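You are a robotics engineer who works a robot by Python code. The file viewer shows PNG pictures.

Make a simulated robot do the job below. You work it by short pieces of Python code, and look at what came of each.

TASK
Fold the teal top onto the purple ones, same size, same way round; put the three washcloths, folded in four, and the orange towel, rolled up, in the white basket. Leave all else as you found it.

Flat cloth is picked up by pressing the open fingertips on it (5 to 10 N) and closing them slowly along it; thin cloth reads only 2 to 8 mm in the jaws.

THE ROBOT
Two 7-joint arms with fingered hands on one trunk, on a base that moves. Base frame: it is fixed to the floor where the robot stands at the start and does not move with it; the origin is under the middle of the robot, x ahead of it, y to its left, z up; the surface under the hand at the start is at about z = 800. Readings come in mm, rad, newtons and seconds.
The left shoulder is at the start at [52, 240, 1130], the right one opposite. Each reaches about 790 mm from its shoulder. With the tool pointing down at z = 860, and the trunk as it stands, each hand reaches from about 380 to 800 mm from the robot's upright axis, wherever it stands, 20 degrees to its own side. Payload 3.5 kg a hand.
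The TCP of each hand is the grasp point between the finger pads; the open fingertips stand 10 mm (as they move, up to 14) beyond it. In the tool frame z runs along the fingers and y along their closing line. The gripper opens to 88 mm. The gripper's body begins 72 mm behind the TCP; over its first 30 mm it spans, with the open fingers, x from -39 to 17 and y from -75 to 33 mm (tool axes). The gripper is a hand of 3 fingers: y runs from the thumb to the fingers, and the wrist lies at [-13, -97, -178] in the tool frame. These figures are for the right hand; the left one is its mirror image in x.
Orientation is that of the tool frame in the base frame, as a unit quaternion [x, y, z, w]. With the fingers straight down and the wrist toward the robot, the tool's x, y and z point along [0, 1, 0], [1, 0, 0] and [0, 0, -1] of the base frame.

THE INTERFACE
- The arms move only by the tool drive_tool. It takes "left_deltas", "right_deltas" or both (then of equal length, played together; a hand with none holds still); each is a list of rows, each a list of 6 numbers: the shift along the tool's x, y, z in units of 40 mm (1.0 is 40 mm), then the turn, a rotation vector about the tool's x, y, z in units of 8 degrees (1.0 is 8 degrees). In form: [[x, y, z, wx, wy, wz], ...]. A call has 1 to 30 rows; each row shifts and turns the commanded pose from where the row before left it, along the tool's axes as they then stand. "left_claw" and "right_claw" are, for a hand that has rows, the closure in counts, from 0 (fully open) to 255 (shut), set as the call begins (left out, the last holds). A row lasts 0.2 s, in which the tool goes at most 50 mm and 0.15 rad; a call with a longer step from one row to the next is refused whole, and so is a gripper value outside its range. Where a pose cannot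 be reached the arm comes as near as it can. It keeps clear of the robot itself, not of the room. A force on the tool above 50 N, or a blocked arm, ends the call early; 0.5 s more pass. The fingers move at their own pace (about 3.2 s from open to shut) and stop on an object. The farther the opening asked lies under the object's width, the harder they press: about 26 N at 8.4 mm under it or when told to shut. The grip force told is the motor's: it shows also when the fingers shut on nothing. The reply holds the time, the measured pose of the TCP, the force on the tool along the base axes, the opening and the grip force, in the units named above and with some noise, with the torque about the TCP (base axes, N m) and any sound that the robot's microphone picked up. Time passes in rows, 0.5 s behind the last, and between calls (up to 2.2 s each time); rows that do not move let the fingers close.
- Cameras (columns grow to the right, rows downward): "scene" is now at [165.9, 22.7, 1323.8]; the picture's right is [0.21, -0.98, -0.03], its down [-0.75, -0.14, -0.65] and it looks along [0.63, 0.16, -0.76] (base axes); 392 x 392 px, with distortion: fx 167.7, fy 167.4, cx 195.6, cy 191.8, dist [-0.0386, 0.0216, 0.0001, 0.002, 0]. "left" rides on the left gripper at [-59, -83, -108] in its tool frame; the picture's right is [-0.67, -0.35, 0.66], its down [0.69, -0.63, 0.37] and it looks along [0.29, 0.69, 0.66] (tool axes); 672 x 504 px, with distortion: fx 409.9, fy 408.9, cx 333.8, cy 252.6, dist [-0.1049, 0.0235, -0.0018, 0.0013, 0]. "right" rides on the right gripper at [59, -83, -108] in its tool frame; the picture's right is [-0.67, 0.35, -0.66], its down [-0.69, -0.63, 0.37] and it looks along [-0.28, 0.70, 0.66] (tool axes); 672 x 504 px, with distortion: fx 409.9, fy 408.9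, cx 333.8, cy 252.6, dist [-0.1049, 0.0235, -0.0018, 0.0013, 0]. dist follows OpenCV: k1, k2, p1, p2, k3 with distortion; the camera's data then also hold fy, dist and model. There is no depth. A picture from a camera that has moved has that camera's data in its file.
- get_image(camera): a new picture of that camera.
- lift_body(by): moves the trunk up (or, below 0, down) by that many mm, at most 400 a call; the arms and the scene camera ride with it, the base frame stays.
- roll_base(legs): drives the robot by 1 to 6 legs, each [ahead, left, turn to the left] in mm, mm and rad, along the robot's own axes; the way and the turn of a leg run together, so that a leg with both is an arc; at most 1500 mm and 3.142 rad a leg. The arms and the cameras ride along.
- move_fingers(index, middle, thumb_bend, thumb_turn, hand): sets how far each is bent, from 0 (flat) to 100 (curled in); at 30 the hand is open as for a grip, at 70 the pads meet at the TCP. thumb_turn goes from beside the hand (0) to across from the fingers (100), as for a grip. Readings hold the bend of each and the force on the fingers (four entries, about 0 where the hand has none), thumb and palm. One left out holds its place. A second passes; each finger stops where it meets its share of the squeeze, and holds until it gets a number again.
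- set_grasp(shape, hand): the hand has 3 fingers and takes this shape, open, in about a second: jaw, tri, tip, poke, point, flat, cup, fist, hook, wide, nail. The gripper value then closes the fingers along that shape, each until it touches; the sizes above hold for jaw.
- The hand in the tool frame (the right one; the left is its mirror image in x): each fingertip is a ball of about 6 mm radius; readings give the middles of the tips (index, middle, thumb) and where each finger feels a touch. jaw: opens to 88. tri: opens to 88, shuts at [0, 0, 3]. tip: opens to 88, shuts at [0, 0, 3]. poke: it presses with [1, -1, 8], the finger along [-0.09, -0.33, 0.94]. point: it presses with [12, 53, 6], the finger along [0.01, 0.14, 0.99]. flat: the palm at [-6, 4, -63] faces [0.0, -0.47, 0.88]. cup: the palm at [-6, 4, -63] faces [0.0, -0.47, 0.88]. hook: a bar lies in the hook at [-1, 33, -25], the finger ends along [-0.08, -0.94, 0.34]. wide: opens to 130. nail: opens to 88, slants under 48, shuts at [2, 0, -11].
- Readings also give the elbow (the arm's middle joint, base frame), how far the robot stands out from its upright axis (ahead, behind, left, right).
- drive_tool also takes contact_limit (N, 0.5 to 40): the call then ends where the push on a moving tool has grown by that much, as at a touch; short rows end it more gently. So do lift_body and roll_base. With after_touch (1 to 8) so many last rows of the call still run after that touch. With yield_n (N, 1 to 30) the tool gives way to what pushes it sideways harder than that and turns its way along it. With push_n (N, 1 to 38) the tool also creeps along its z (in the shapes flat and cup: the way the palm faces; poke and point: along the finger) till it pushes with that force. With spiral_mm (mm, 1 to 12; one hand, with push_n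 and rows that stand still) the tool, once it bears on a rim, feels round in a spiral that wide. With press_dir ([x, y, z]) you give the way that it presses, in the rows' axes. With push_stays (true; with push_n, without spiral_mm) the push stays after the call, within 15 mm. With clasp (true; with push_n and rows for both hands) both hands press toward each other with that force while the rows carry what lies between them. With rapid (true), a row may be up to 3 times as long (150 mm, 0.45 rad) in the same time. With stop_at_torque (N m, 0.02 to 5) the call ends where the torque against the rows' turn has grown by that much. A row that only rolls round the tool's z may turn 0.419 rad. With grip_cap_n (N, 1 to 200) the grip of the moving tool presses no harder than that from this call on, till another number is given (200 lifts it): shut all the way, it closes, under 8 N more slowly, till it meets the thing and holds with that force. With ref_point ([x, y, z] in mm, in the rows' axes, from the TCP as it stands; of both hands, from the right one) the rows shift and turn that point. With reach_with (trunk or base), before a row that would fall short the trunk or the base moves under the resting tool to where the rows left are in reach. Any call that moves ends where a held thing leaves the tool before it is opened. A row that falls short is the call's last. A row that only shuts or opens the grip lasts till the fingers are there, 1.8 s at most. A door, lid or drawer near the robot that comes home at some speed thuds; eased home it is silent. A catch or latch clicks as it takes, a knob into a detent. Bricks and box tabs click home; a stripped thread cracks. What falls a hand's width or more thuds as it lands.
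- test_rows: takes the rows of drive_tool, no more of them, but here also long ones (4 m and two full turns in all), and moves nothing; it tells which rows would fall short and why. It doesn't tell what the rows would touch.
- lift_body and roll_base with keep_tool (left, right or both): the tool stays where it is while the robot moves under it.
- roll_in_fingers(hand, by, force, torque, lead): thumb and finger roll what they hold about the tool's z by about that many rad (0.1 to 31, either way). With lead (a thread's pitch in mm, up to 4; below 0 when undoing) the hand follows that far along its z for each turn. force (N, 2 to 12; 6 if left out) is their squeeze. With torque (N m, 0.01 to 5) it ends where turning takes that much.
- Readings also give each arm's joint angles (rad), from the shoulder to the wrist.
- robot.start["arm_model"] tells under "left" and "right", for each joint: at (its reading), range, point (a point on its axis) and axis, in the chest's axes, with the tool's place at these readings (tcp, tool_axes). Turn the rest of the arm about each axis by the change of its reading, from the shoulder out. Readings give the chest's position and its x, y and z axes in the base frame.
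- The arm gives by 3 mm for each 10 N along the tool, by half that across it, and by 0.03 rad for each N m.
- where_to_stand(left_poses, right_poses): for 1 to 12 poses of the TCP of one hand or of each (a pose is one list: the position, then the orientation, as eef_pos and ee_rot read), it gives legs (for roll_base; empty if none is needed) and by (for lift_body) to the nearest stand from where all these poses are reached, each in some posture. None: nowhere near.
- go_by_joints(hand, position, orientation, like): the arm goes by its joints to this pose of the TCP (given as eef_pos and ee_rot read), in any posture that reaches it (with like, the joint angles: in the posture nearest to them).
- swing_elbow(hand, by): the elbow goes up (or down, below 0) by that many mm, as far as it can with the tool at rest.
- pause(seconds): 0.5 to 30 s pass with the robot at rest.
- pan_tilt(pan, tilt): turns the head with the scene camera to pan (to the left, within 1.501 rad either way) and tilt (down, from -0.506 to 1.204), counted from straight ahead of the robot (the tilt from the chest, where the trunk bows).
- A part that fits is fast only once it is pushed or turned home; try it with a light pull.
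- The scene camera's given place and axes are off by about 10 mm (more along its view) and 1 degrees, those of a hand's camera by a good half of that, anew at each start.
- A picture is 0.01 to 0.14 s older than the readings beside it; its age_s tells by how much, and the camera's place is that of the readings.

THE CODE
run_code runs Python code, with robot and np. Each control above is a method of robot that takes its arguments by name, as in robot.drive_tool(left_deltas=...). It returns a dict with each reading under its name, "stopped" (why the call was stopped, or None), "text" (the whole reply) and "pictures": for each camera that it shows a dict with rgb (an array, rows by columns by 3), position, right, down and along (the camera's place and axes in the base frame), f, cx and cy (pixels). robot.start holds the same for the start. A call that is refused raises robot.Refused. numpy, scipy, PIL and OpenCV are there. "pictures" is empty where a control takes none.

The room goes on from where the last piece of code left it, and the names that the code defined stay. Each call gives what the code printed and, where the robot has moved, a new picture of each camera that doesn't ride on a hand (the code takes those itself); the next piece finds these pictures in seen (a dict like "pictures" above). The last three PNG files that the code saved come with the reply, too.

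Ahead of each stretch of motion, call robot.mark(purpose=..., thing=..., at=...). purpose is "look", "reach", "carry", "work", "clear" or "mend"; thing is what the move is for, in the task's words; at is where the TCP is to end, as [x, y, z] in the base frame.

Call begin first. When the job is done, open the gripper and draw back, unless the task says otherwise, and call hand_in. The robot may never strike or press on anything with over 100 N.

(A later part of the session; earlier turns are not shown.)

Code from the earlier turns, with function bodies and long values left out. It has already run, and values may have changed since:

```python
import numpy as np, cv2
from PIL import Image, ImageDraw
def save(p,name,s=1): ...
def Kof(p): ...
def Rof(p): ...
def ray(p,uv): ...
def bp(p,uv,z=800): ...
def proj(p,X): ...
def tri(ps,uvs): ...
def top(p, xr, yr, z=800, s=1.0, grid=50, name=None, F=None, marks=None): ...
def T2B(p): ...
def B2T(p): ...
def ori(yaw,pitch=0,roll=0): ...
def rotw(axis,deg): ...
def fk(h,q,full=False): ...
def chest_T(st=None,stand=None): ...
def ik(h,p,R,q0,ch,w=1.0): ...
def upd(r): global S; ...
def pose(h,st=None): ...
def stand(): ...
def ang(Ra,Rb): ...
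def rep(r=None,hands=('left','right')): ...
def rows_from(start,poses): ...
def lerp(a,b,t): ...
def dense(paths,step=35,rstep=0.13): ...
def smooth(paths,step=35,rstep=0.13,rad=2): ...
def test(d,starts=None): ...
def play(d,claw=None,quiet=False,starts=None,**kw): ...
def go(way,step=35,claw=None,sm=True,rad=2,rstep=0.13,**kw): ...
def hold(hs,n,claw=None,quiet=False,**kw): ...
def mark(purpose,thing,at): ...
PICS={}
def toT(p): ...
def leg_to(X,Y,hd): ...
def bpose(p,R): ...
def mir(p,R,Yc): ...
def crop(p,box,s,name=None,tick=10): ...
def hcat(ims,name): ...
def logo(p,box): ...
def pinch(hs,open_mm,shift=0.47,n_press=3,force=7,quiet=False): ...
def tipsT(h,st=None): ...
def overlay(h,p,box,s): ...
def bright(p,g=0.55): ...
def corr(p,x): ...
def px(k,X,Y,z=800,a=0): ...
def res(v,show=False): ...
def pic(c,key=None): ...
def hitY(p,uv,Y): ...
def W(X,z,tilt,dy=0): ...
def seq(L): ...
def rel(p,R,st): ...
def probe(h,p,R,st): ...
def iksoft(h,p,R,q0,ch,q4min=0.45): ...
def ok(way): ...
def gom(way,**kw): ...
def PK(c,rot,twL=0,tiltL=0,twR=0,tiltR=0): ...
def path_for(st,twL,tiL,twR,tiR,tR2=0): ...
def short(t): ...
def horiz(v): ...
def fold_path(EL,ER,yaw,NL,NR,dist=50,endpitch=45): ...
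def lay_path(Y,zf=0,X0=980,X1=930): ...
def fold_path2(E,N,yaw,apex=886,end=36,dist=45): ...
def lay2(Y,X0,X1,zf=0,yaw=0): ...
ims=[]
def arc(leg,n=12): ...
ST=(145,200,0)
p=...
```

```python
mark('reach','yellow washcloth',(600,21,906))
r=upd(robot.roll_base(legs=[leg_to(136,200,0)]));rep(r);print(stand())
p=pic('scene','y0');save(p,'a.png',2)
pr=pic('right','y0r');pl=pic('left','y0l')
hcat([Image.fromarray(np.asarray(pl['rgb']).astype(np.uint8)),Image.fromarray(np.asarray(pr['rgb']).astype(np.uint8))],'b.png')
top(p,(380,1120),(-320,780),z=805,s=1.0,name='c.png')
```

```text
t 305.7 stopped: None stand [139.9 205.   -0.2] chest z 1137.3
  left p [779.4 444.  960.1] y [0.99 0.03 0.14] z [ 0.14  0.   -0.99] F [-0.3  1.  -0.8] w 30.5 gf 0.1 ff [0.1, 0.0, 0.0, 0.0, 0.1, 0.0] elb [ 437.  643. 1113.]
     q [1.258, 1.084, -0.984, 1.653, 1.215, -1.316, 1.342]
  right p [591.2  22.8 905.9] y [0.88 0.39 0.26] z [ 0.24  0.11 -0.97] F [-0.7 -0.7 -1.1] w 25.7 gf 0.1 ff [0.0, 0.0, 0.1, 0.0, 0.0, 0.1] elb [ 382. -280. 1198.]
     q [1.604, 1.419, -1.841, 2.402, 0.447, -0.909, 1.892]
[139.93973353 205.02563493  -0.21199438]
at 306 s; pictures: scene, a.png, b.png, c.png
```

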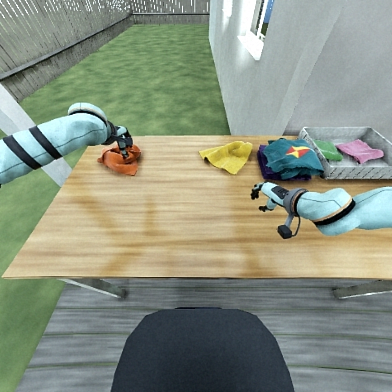

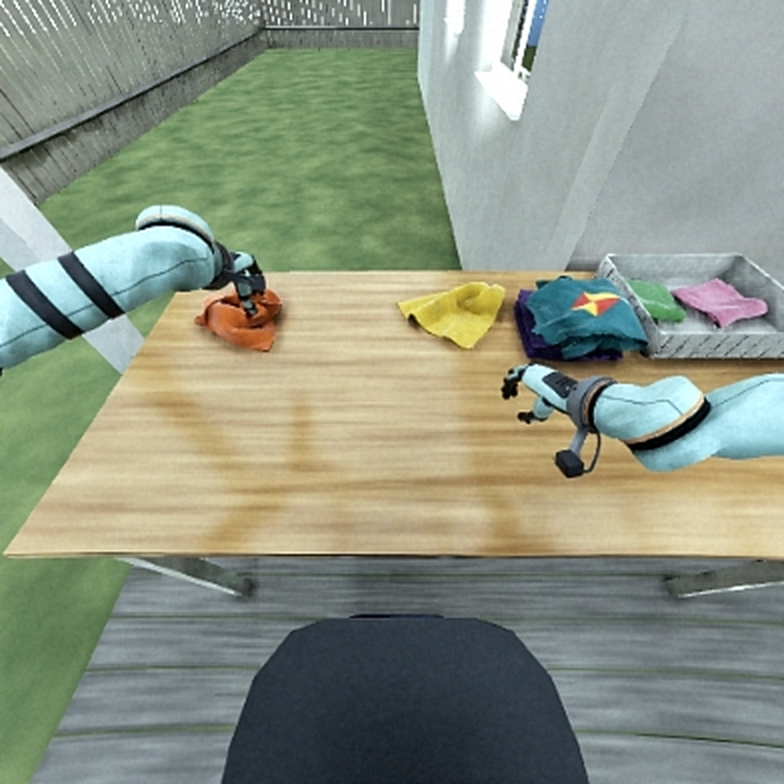

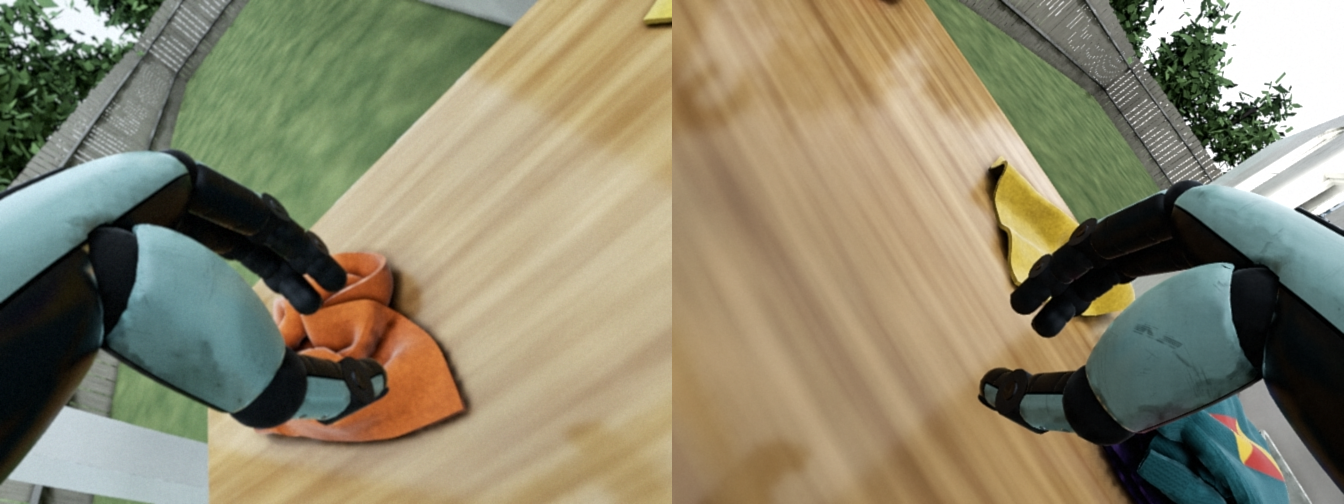

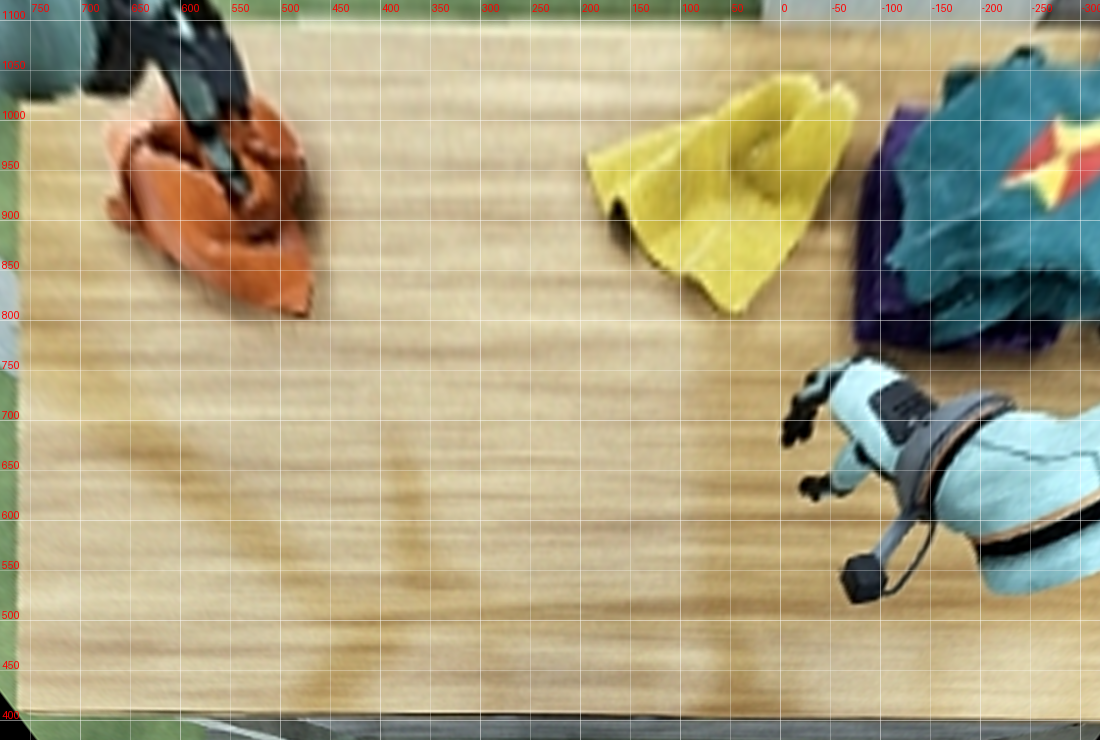

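```python
mark('reach','yellow washcloth',(805,50,862))
gom({'right':[((700,42,895),ori(2,8)),((803,50,864),ori(-12,2))],'left':[((775,370,945),ori(-18,5)),((770,290,915),ori(-38,2))]},claw=168)
pr=pic('right','y1r');pl=pic('left','y1l');p=pic('scene','y1')
hcat([Image.fromarray(np.asarray(pl['rgb']).astype(np.uint8)),Image.fromarray(np.asarray(pr['rgb']).astype(np.uint8))],'b.png')
hcat([top(q,(760,1100),(-100,240),z=807,s=2,grid=20) for q in (pl,pr)],'c.png')
```

```text
t 308.0 stopped: None stand [139.9 205.   -0.2] chest z 1137.0
  right p [802.4  51.6 865.1] y [ 0.98 -0.21  0.04] z [ 0.04 -0.01 -1.  ] F [ 0.3  0.6 -0.6] w 30.5 gf 0.1 ff [0.0, 0.0, 0.1, 0.0, 0.0, 0.0] elb [ 506. -118. 1165.]
     q [1.7, 0.731, -1.799, 1.325, 1.306, -1.063, 1.803]
  left p [769.3 291.  915.1] y [ 0.79 -0.61  0.03] z [ 0.03 -0.02 -1.  ] F [0.1 0.8 0. ] w 30.5 gf 0.0 ff [0.0, 0.0, 0.0, 0.0, 0.0, 0.1] elb [ 484.  563. 1083.]
     q [1.321, 0.764, -1.018, 1.41, 1.492, -1.131, 0.555]
  | left joints allow a turn about the tool's z of: [1.047, -2.269] | right joints allow a turn about the tool's z of: [1.222, -0.524]
at 308 s; pictures: scene, b.png, c.png
```

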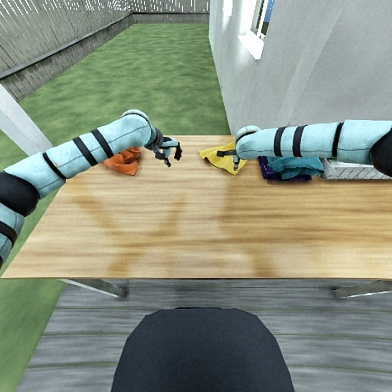

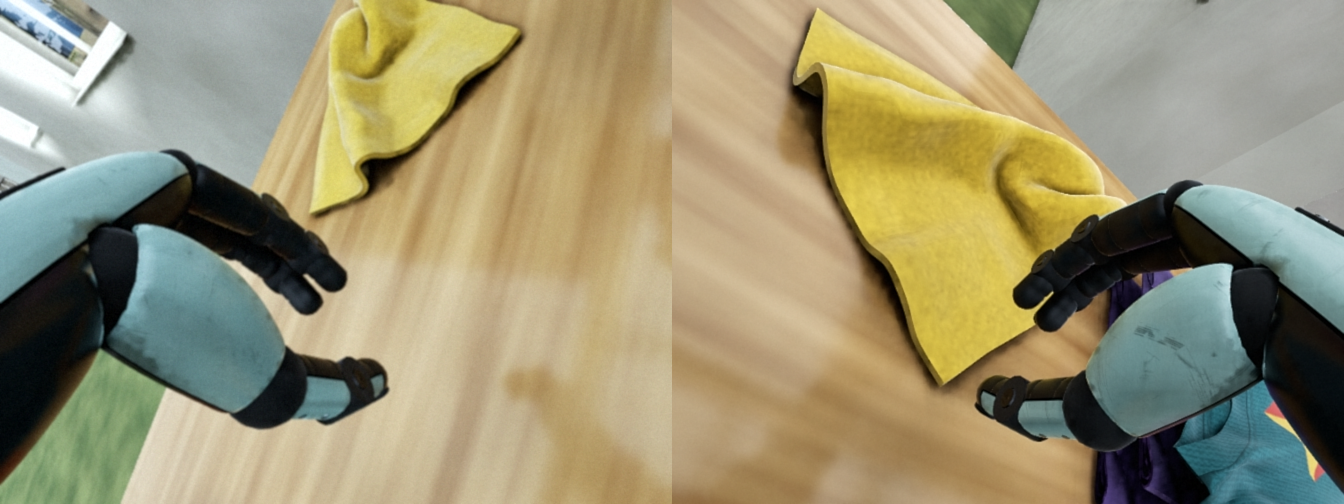

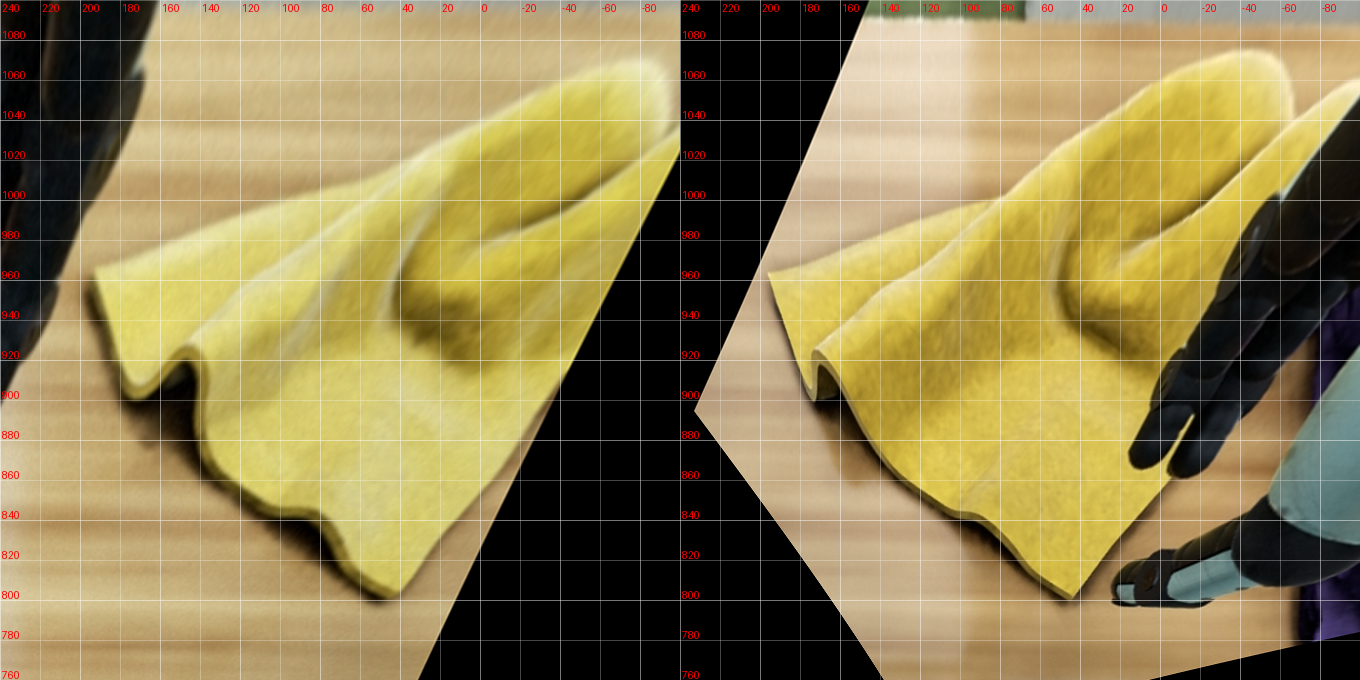

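```python
mark('reach','yellow washcloth',(838,38,815))
gom({'right':[((828,42,842),ori(-35,0)),((838,38,824),ori(-45,0)),((838,38,815.5),ori(-45,0))]},step=22)
r=pinch(['right'],29,shift=0.45,force=7)
pr=pic('right','y2r');pl=pic('left','y2l')
hcat([Image.fromarray(np.asarray(pl['rgb']).astype(np.uint8)),Image.fromarray(np.asarray(pr['rgb']).astype(np.uint8))],'b.png')
```

```text
t 310.7 stopped: None stand [139.9 205.   -0.2] chest z 1137.0
  right p [837.9  38.3 815.3] y [ 0.71 -0.7  -0.  ] z [-0.  0. -1.] F [-0.3  0.4 -0.3] w 30.5 gf 0.1 ff [0.1, 0.0, 0.0, 0.0, 0.0, 0.0] elb [ 514.  -21. 1097.]
     q [1.583, 0.356, -1.754, 0.637, 1.569, -1.323, 2.004]
  | right joints allow a turn about the tool's z of: [0.0, -1.047]
t 311.8 stopped: None stand [139.9 205.   -0.2] chest z 1137.1
  right p [838.1  38.1 812. ] y [ 0.71 -0.71 -0.  ] z [-0.  0. -1.] F [ 0.2 -0.2  6.5] w 31.3 gf 0.0 ff [0.1, 0.0, 0.0, 0.0, 0.0, 0.0] elb [ 513.  -18. 1093.]
     q [1.573, 0.342, -1.752, 0.611, 1.564, -1.311, 1.99]
  | right joints allow a turn about the tool's z of: [0.0, -1.047]
t 314.1 stopped: None stand [139.9 205.   -0.2] chest z 1137.0
  right p [848.8  28.6 811.7] y [ 0.71 -0.71 -0.  ] z [-0.  0. -1.] F [-2.4  0.4  5.6] w 0.5 gf 25.9 ff [0.0, 0.0, 0.1, 0.0, 0.0, 0.0] elb [ 509.   -1. 1081.]
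     q [1.55, 0.278, -1.723, 0.431, 1.573, -1.269, 1.855]
  | right joints allow a turn about the tool's z of: [0.0, -1.047]
   tips [[4.8, 0.2, 3.2], [-8.8, 0.8, 2.7], [0.7, -11.5, 2.2]]
at 314 s; pictures: scene, b.png
```

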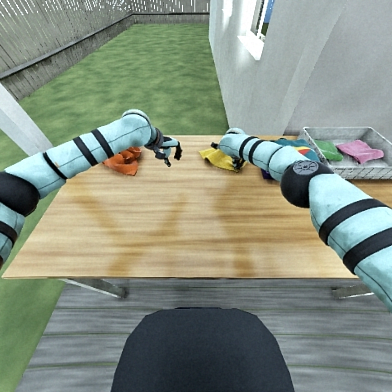

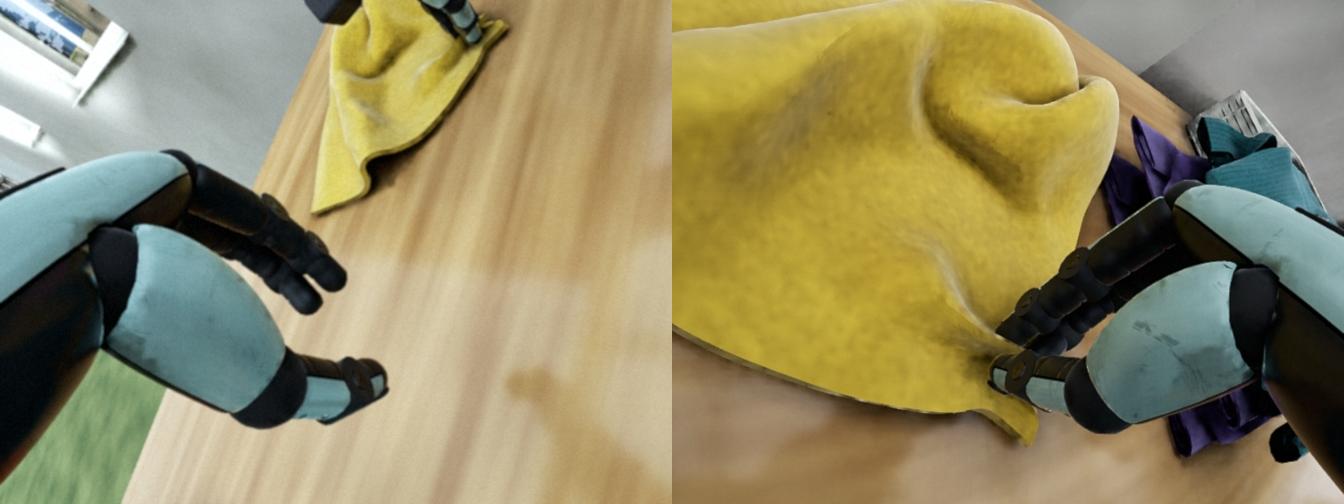

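```python
mark('work','yellow washcloth',(690,45,826))
gom({'right':[((835,32,826),ori(-44,0)),((760,45,828),ori(-34,0)),((690,45,826),ori(-22,0))]},step=28)
pr=pic('right','y3r');pl=pic('left','y3l');p=pic('scene','y3')
hcat([Image.fromarray(np.asarray(pl['rgb']).astype(np.uint8)),Image.fromarray(np.asarray(pr['rgb']).astype(np.uint8))],'b.png')
hcat([top(q,(620,960),(-80,260),z=807,s=2,grid=20) for q in (pl,p)],'c.png')
```

```text
t 316.9 stopped: None stand [139.9 205.   -0.2] chest z 1136.9
  right p [689.1  44.7 823.6] y [ 0.93 -0.38 -0.  ] z [-0. -0. -1.] F [-0.2  0.9  0.4] w 0.0 gf 26.1 ff [0.1, 0.1, 0.0, 0.0, 0.0, 0.0] elb [ 494. -149. 1164.]
     q [1.674, 0.834, -1.869, 1.782, 1.227, -1.372, 2.405]
  | right joints allow a turn about the tool's z of: [1.222, -1.222]
at 317 s; pictures: scene, b.png, c.png
```

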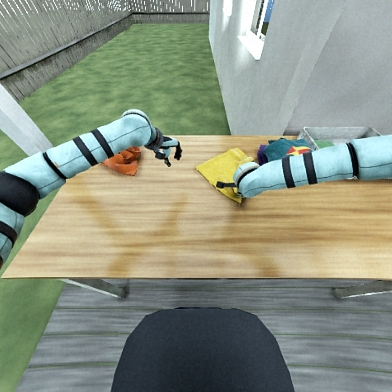

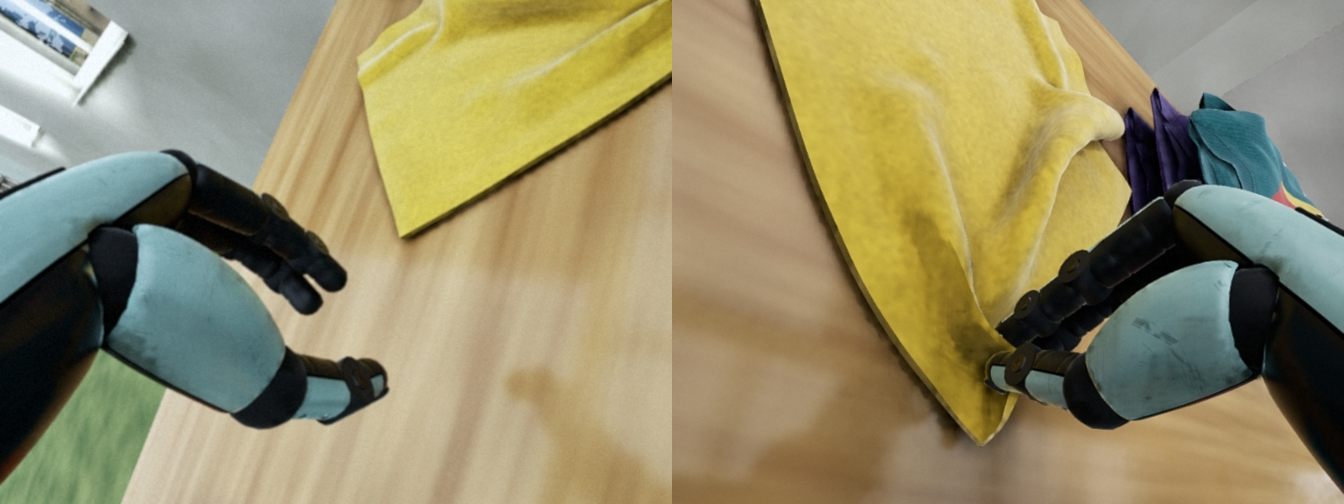

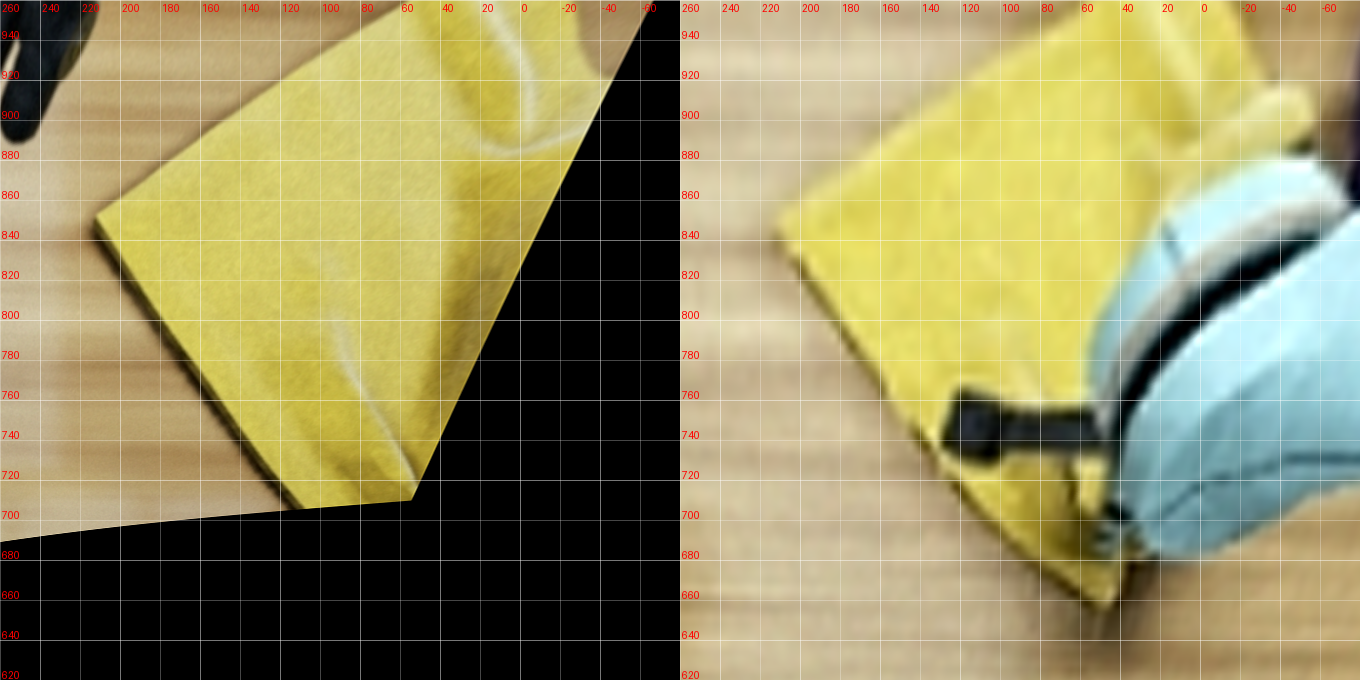

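```python
for X in (862,850,835,820,800):
    for yaw in (-54,-45,-35):
        print(X,yaw,short(test({'left':[((X-15,200,850),ori(yaw)),((X,174.4-(X-850)*1.3*(X>850),812),ori(yaw))]})))
```

```text
862 -54 left hand would fall short: row 1, 2 (row 1: the arm is stretched; short by 26.0 mm and 0.052 rad; the last pose is
862 -45 left hand would fall short: row 1, 2 (row 1: the arm is stretched; short by 16.0 mm and 0.017 rad; the last pose is
862 -35 left hand would fall short: row 1, 2 (row 1: the arm is stretched; short by 6.0 mm and 0.0 rad; the last pose is in
850 -54 left hand would fall short: row 1, 2 (row 1: the arm is stretched; short by 14.0 mm and 0.035 rad; the last pose is
850 -45 left hand would fall short: row 2 (row 2: the arm is stretched; short by 50.0 mm and 0.0 rad; the last pose is in r
850 -35 left hand would fall short: row 2 (row 2: the arm is stretched; short by 36.0 mm and 0.0 rad; the last pose is in r
835 -54 left hand would fall short: row 2 (row 2: the arm is stretched; short by 44.0 mm and 0.0 rad; the last pose is in r
835 -45 left hand would fall short: row 2 (row 2: the arm is stretched; short by 29.0 mm and 0.0 rad; the last pose is in r
835 -35 left hand would fall short: row 2 (row 2: the arm is stretched; short by 17.0 mm and 0.0 rad; the last pose is in r
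820 -54 left hand would fall short: row 2 (row 2: the arm is stretched; short by 21.0 mm and 0.0 rad; the last pose is in r
820 -45 left hand would fall short: row 2 (row 2: the arm is stretched; short by 8.0 mm and 0.0 rad; the last pose is in re
820 -35 OK
800 -54 OK
800 -45 OK
800 -35 OK
at 317 s; pictures: scene
```

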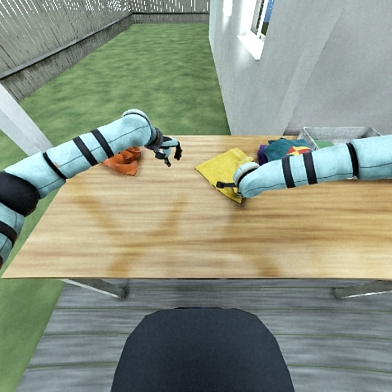

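```python
mark('work','yellow washcloth',(612,36,826))
gom({'right':[((612,36,826),ori(-20,0))],'left':[((738,216,868),ori(-50,0))]},step=25)
pr=pic('right','y4r');pl=pic('left','y4l');p=pic('scene','y4')
hcat([Image.fromarray(np.asarray(pl['rgb']).astype(np.uint8)),Image.fromarray(np.asarray(pr['rgb']).astype(np.uint8))],'b.png')
hcat([top(q,(560,900),(-80,260),z=807,s=2,grid=20) for q in (pl,p)],'c.png')
```

```text
t 319.0 stopped: None stand [139.9 205.   -0.2] chest z 1137.7
  right p [612.5  35.5 825.7] y [ 0.94 -0.34  0.01] z [ 0.01  0.   -1.  ] F [ 1.   0.2 -0.7] w 0.0 gf 25.8 ff [0.0, 0.1, 0.0, 0.0, 0.0, 0.1] elb [ 481. -174. 1173.]
     q [1.677, 0.932, -1.929, 2.107, 1.141, -1.518, 2.642]
  left p [737.8 215.6 867.7] y [ 0.64 -0.77  0.01] z [ 0.01 -0.   -1.  ] F [0.7 0.3 0.4] w 30.5 gf 0.1 ff [0.0, 0.0, 0.0, 0.0, 0.0, 0.0] elb [ 493.  517. 1055.]
     q [1.299, 0.586, -1.065, 1.344, 1.477, -1.086, 0.4]
  | left joints allow a turn about the tool's z of: [0.873, -2.094] | right joints allow a turn about the tool's z of: [0.349, -6.283]
at 319 s; pictures: scene, b.png, c.png
```

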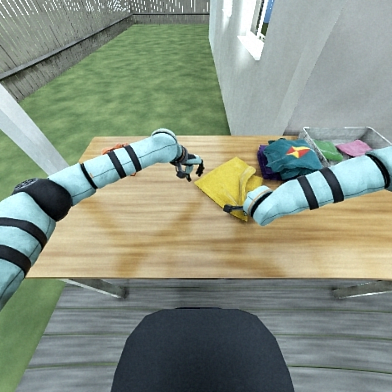

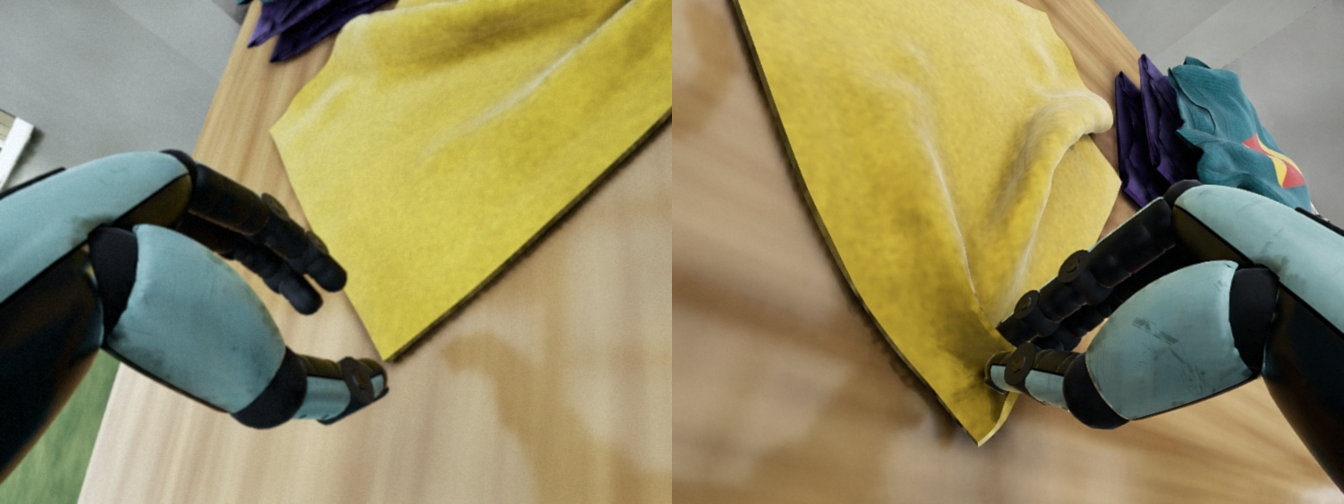

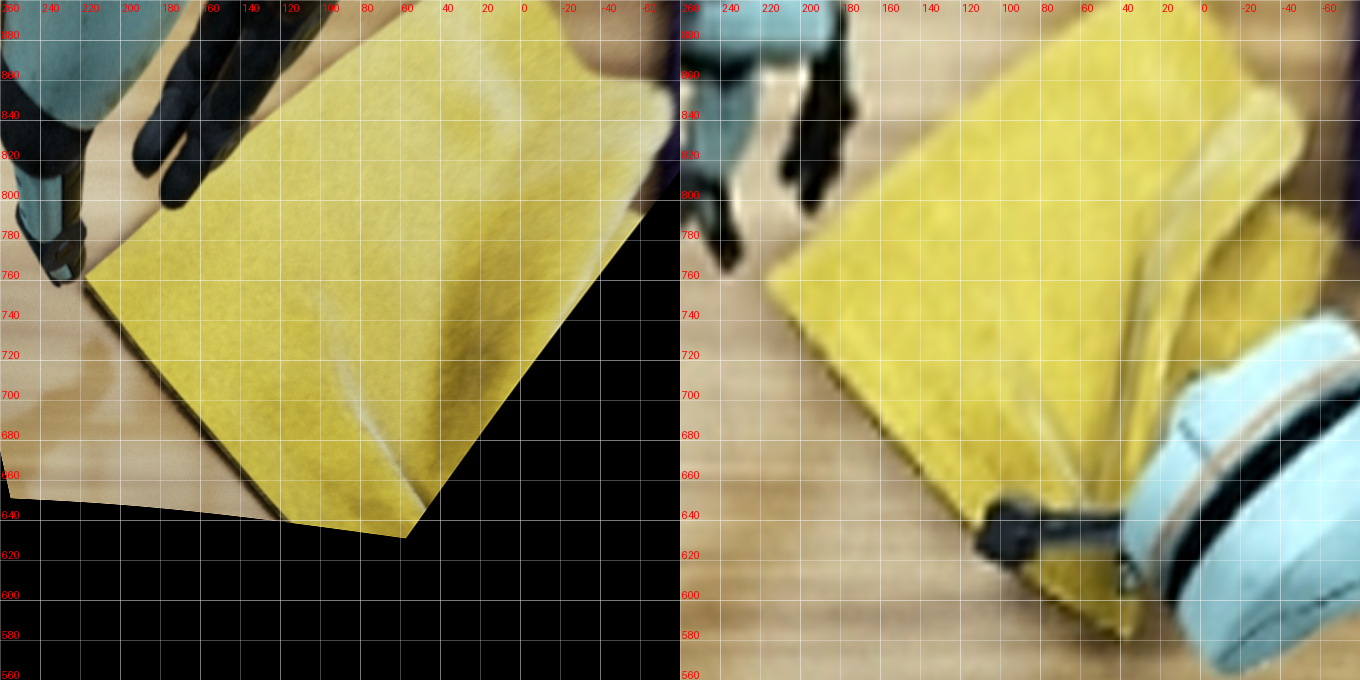

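```python
mark('reach','yellow washcloth',(761,180,815))
gom({'left':[((755,190,840),ori(-50,0)),((761,180.5,824),ori(-50,0)),((761,180.5,815.5),ori(-50,0))]},step=22)
r=pinch(['left'],29,shift=0.45,force=7)
pr=pic('right','y5r');pl=pic('left','y5l')
hcat([Image.fromarray(np.asarray(pl['rgb']).astype(np.uint8)),Image.fromarray(np.asarray(pr['rgb']).astype(np.uint8))],'b.png')
print(np.linalg.norm(pose('left')[0]-pose('right')[0]))
```

```text
t 321.1 stopped: None stand [139.9 205.   -0.2] chest z 1137.7
  left p [761.  180.8 815.4] y [ 0.64 -0.77 -0.  ] z [-0.  0. -1.] F [ 0.3 -0.6  0.2] w 30.5 gf 0.1 ff [0.0, 0.0, 0.0, 0.0, 0.1, 0.0] elb [ 496.  457. 1033.]
     q [1.297, 0.375, -1.073, 1.012, 1.457, -0.977, 0.215]
  | left joints allow a turn about the tool's z of: [0.524, -1.571]
t 322.2 stopped: None stand [139.9 205.   -0.2] chest z 1137.7
  left p [761.  180.3 813.1] y [ 0.64 -0.77  0.  ] z [-0. -0. -1.] F [1.7 0.6 6.7] w 29.7 gf 0.0 ff [0.0, 0.0, 0.1, 0.0, 0.0, 0.1] elb [ 496.  456. 1032.]
     q [1.293, 0.37, -1.072, 1.0, 1.454, -0.969, 0.202]
  | left joints allow a turn about the tool's z of: [0.524, -1.571]
t 324.5 stopped: None stand [139.9 205.   -0.2] chest z 1137.7
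  left p [769.5 169.8 813.2] y [ 0.64 -0.77 -0.  ] z [-0. -0. -1.] F [-0.5  0.2  5.9] w 0.0 gf 26.7 ff [0.0, 0.1, 0.0, 0.1, 0.0, 0.0] elb [ 497.  436. 1035.]
     q [1.321, 0.309, -1.059, 0.894, 1.478, -0.962, 0.145]
  | left joints allow a turn about the tool's z of: [0.349, -1.571]
   tips [[-4.6, 2.7, 3.3], [10.3, 1.1, 3.0], [1.1, -10.3, 3.0]]
207.7131435417605
at 324 s; pictures: scene, b.png
```

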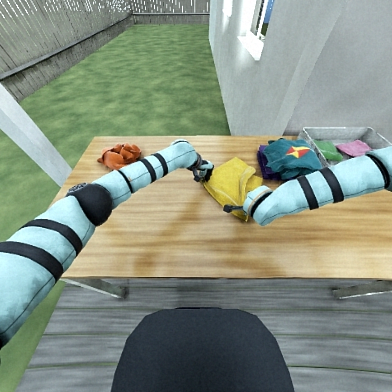

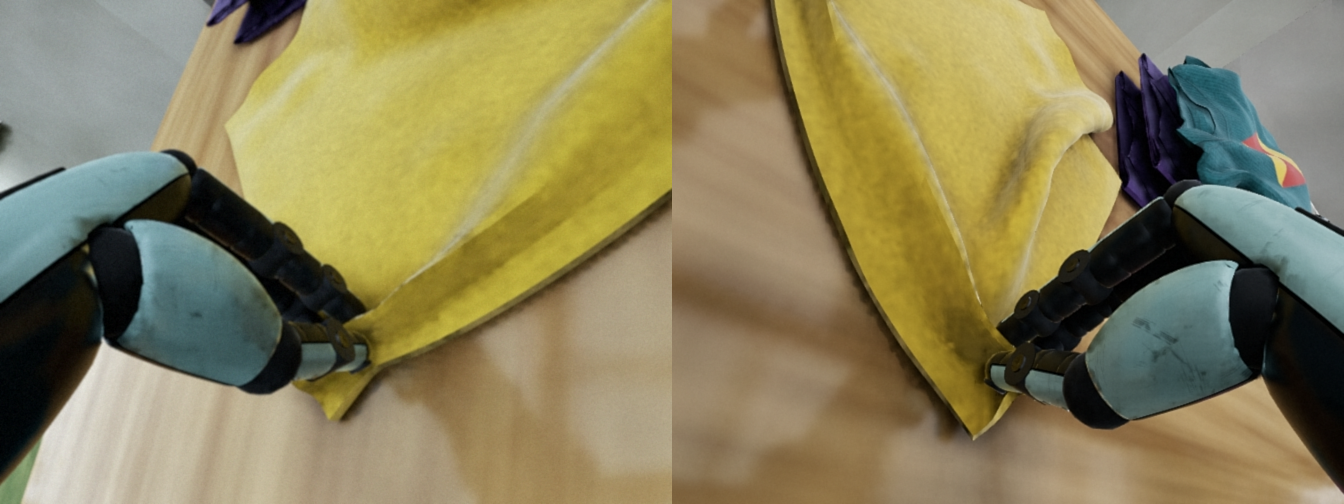

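```python
def pair(mid,hd,L,z,yl,yr,pt=0):
    u=np.array([np.cos(np.radians(hd)),np.sin(np.radians(hd))])
    return {'left':(np.r_[np.array(mid)+u*L/2,z],ori(yl,pt)),'right':(np.r_[np.array(mid)-u*L/2,z],ori(yr,pt))}
W=seq([pair((688,106),42,208,848,-48,-22,0),pair((665,150),62,209,950,-28,-14,6),pair((610,195),84,210,1035,-6,-3,14),pair((585,205),90,211,1062,0,0,16)])
print(test(W))
W2=seq([pair((615,205),90,211,1030,0,0,12),pair((680,205),90,211,965,0,0,6),pair((745,205),90,211,890,0,0,0),pair((610,205),90,211,825,0,0,10)])
print(test({h:W[h]+W2[h] for h in W}))
mark('work','yellow washcloth',(585,205,1062))
gom(W,step=30)
pr=pic('right','y6r');pl=pic('left','y6l');p=pic('scene','y6');save(p,'a.png',2)
hcat([Image.fromarray(np.asarray(pl['rgb']).astype(np.uint8)),Image.fromarray(np.asarray(pr['rgb']).astype(np.uint8))],'b.png')
```

```text
every row is in reach
left fingertips at the last pose, as now bent (base frame): [[515.0, 418.0, 1057.0], [510.0, 432.0, 1057.0], [502.0, 421.0, 1054.0]]
right fingertips at the last pose, as now bent (base frame): [[553.0, 222.0, 1058.0], [556.0, 208.0, 1058.0], [542.0, 216.0, 1055.0]]
every row is in reach
left fingertips at the last pose, as now bent (base frame): [[539.0, 423.0, 820.0], [534.0, 437.0, 819.0], [526.0, 426.0, 818.0]]
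right fingertips at the last pose, as now bent (base frame): [[577.0, 226.0, 821.0], [580.0, 212.0, 820.0], [566.0, 220.0, 819.0]]
t 328.6 stopped: None stand [139.9 205.   -0.2] chest z 1137.6
  left p [ 584.3  310.5 1058.9] y [0.96 0.   0.28] z [ 0.28  0.01 -0.96] F [-0.1 -1.2 -0.3] w 0.0 gf 26.1 ff [0.0, 0.1, 0.1, 0.1, 0.1, 0.0] elb [ 463.  608. 1190.]
     q [1.616, 1.047, -1.089, 2.442, 1.62, -2.166, 2.416]
  right p [ 585.3  101.6 1061.6] y [0.96 0.   0.27] z [ 0.27 -0.   -0.96] F [ 0.1 -0.8 -0.6] w 0.0 gf 26.1 ff [0.0, 0.0, 0.0, 0.0, 0.1, 0.0] elb [ 429. -180. 1309.]
     q [2.176, 1.11, -1.695, 2.429, 1.473, -1.656, 2.417]
  | left joints allow a turn about the tool's z of: [2.793, -0.349] | right joints allow a turn about the tool's z of: [0.524, -2.793]
at 330 s; pictures: scene, a.png, b.png
```

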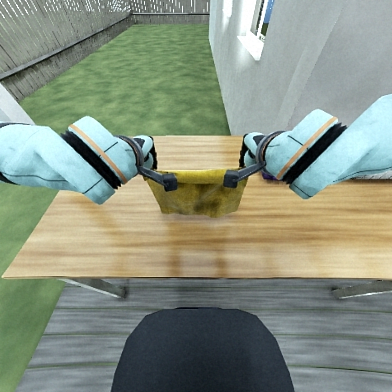

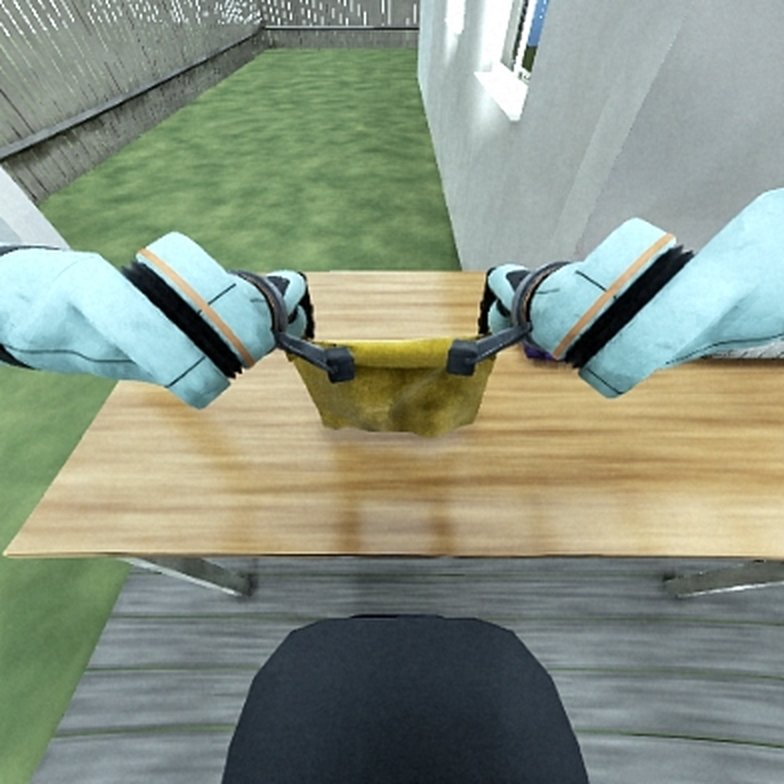

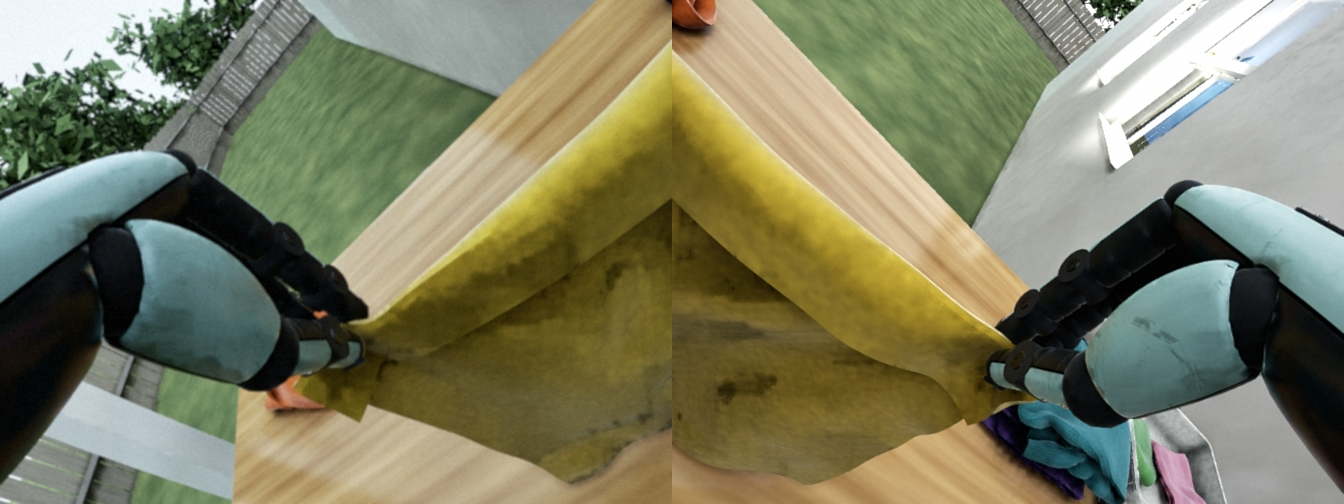

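```python
hcat([crop(bright(p),(140,160,260,230),7),],'a.png')
hcat([crop(bright(pl,0.6),(330,330,672,504),2,tick=20),crop(bright(pr,0.6),(0,330,342,504),2,tick=20)],'b.png')
print(tri([p,pl],[(162,213),(565,483)]))
print(tri([p,pr],[(237,211),(203,482)]))
print(tri([p,pr],[(217,218),(203,482)]))
```

```text
(array([583.56129252, 320.0817037 , 858.31264331]), [2.0034324711837983, 2.003432471183855])
(array([554.50572668,  91.57345504, 947.75070312]), [19.462011203381135, 19.46201120338115])
(array([ 442.12549017,  178.22065798, 1138.62484844]), [30.912935299022624, 30.91293529902258])
at 330 s; pictures: a.png, b.png
```

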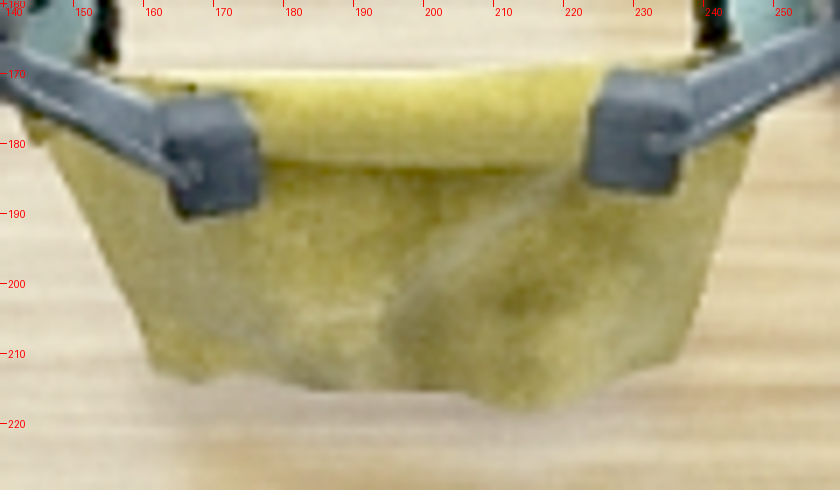

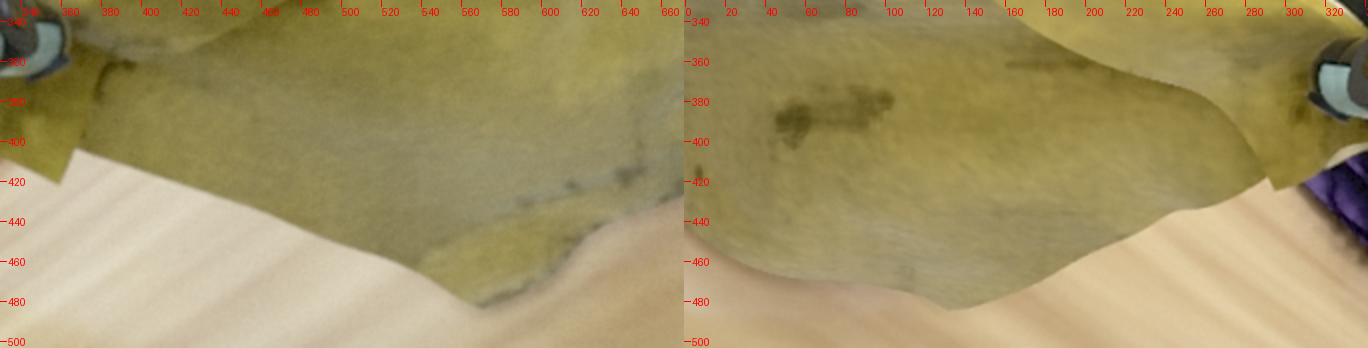

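```python
print(tri([p,pr],[(236,211),(135,483)]))
W=seq([pair((596,205),90,211,1036,0,0,13),pair((638,205),90,211,994,0,0,9),pair((708,205),90,211,940,0,0,4),pair((785,205),90,211,884,0,0,0)])
mark('work','yellow washcloth',(785,205,884))
gom(W,step=25)
pr=pic('right','y7r');pl=pic('left','y7l');p=pic('scene','y7');
hcat([Image.fromarray(np.asarray(pl['rgb']).astype(np.uint8)),Image.fromarray(np.asarray(pr['rgb']).astype(np.uint8))],'b.png')
top(p,(560,900),(35,375),z=807,s=2.5,grid=20,name='c.png')
```

```text
(array([603.95662136,  73.16524159, 833.56486709]), [0.01842811887364765, 0.018428118873719427])
t 333.3 stopped: None stand [139.9 205.   -0.2] chest z 1137.9
  left p [784.6 308.6 884.1] y [ 1.   -0.01 -0.  ] z [-0. -0. -1.] F [ 0.4 -0.5 -0.6] w 0.0 gf 25.7 ff [0.1, 0.0, 0.0, 0.1, 0.1, 0.1] elb [ 492.  536. 1072.]
     q [1.326, 0.667, -1.086, 1.381, 1.18, -1.428, 1.447]
  right p [785.8  98.3 884.4] y [ 1.   -0.01  0.01] z [ 0.01 -0.   -1.  ] F [-1.   0.3 -0.5] w 0.0 gf 25.9 ff [0.1, 0.0, 0.0, 0.0, 0.1, 0.0] elb [ 506. -113. 1171.]
     q [1.712, 0.723, -1.724, 1.379, 1.351, -1.042, 1.609]
  | left joints allow a turn about the tool's z of: [1.571, -1.396] | right joints allow a turn about the tool's z of: [1.222, -1.571]
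at 334 s; pictures: scene, b.png, c.png
```

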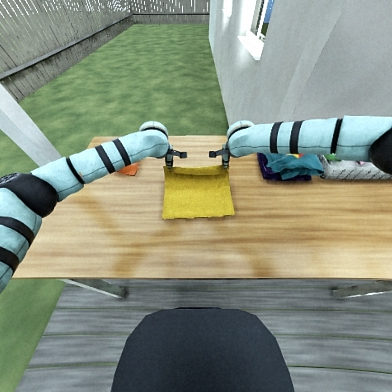

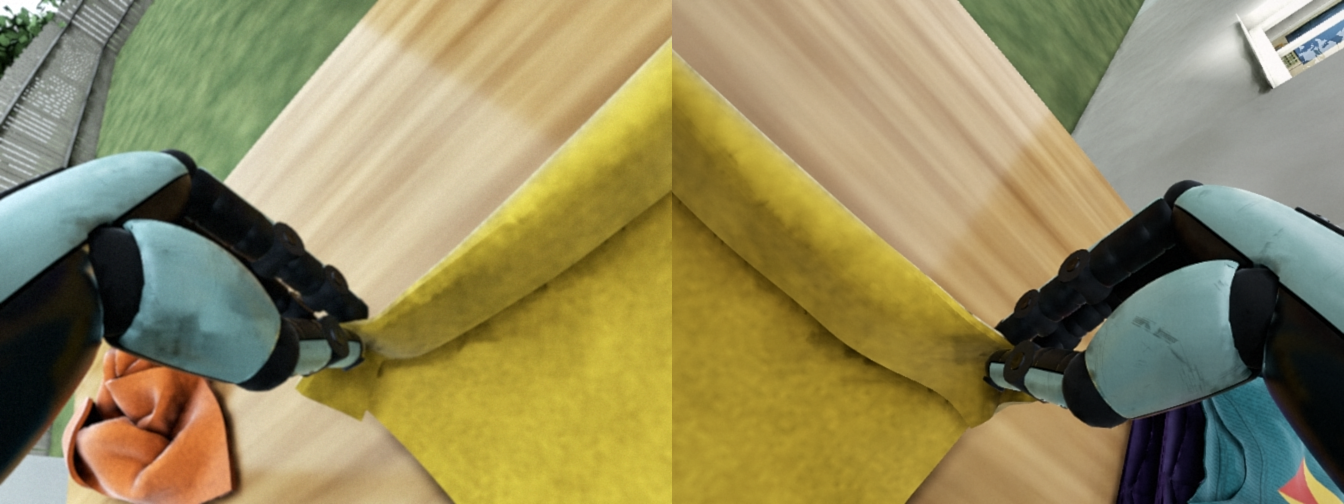

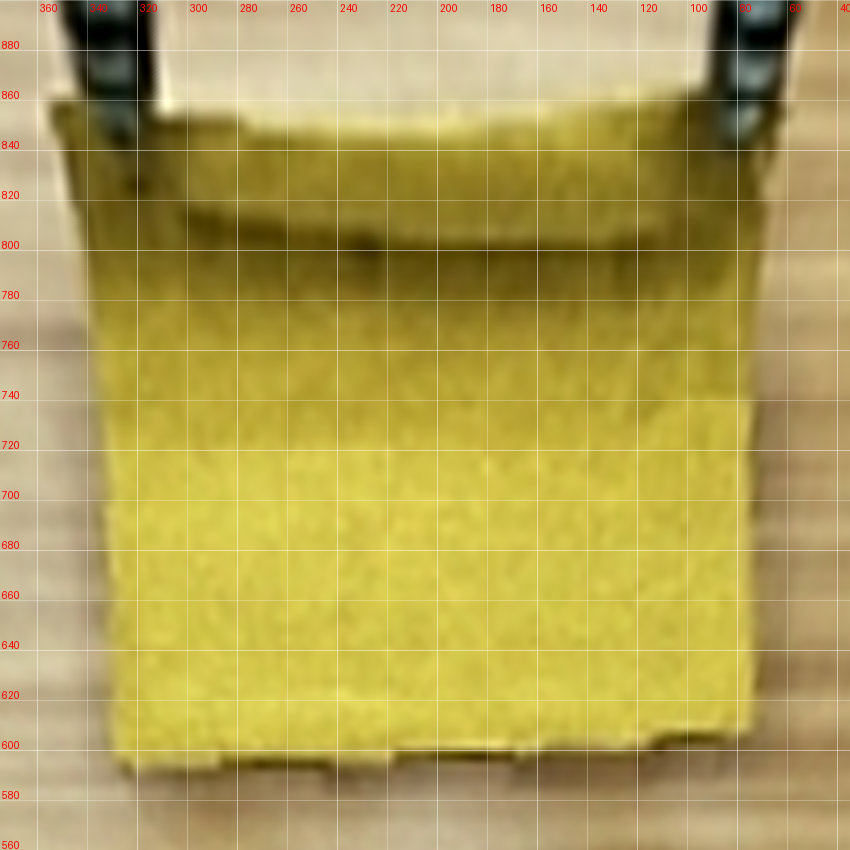

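```python
W=seq([pair((742,204),91,211,888,1,1,-6),pair((697,203),92,211,879,2,2,-13),pair((660,202.5),93,211,863,3,3,-20),pair((636,202),93,211,848,3,3,-24)])
W2=seq([pair((644,202),93,211,826,3,3,-20)])
print(short(test({h:W[h]+W2[h] for h in W})))
mark('work','yellow washcloth',(644,202,826))
gom(W,step=22)
pr=pic('right','y8r');pl=pic('left','y8l');p=pic('scene','y8');
hcat([Image.fromarray(np.asarray(pl['rgb']).astype(np.uint8)),Image.fromarray(np.asarray(pr['rgb']).astype(np.uint8))],'b.png')
top(p,(520,860),(35,375),z=807,s=2.5,grid=20,name='c.png')
```

```text
OK
t 336.1 stopped: None stand [139.9 205.   -0.2] chest z 1136.9
  left p [629.6 307.4 848.1] y [ 0.91  0.05 -0.41] z [-0.41 -0.02 -0.91] F [ 2.3 -1.1 -0.2] w 0.0 gf 25.6 ff [0.1, 0.0, 0.0, 0.0, 0.0, 0.0] elb [ 476.  573. 1068.]
     q [1.267, 0.789, -1.15, 1.744, 1.655, -1.773, 1.805]
  right p [641.2  96.7 848.3] y [ 0.91  0.05 -0.41] z [-0.41 -0.02 -0.91] F [-0.8  4.   0.1] w 0.0 gf 25.3 ff [0.0, 0.0, 0.0, 0.0, 0.0, 0.0] elb [ 495. -143. 1180.]
     q [1.719, 0.833, -1.765, 1.695, 1.749, -1.185, 1.56]
  | left joints allow a turn about the tool's z of: [2.269, -1.396] | right joints allow a turn about the tool's z of: [1.571, -2.094]
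at 336 s; pictures: scene, b.png, c.png
```

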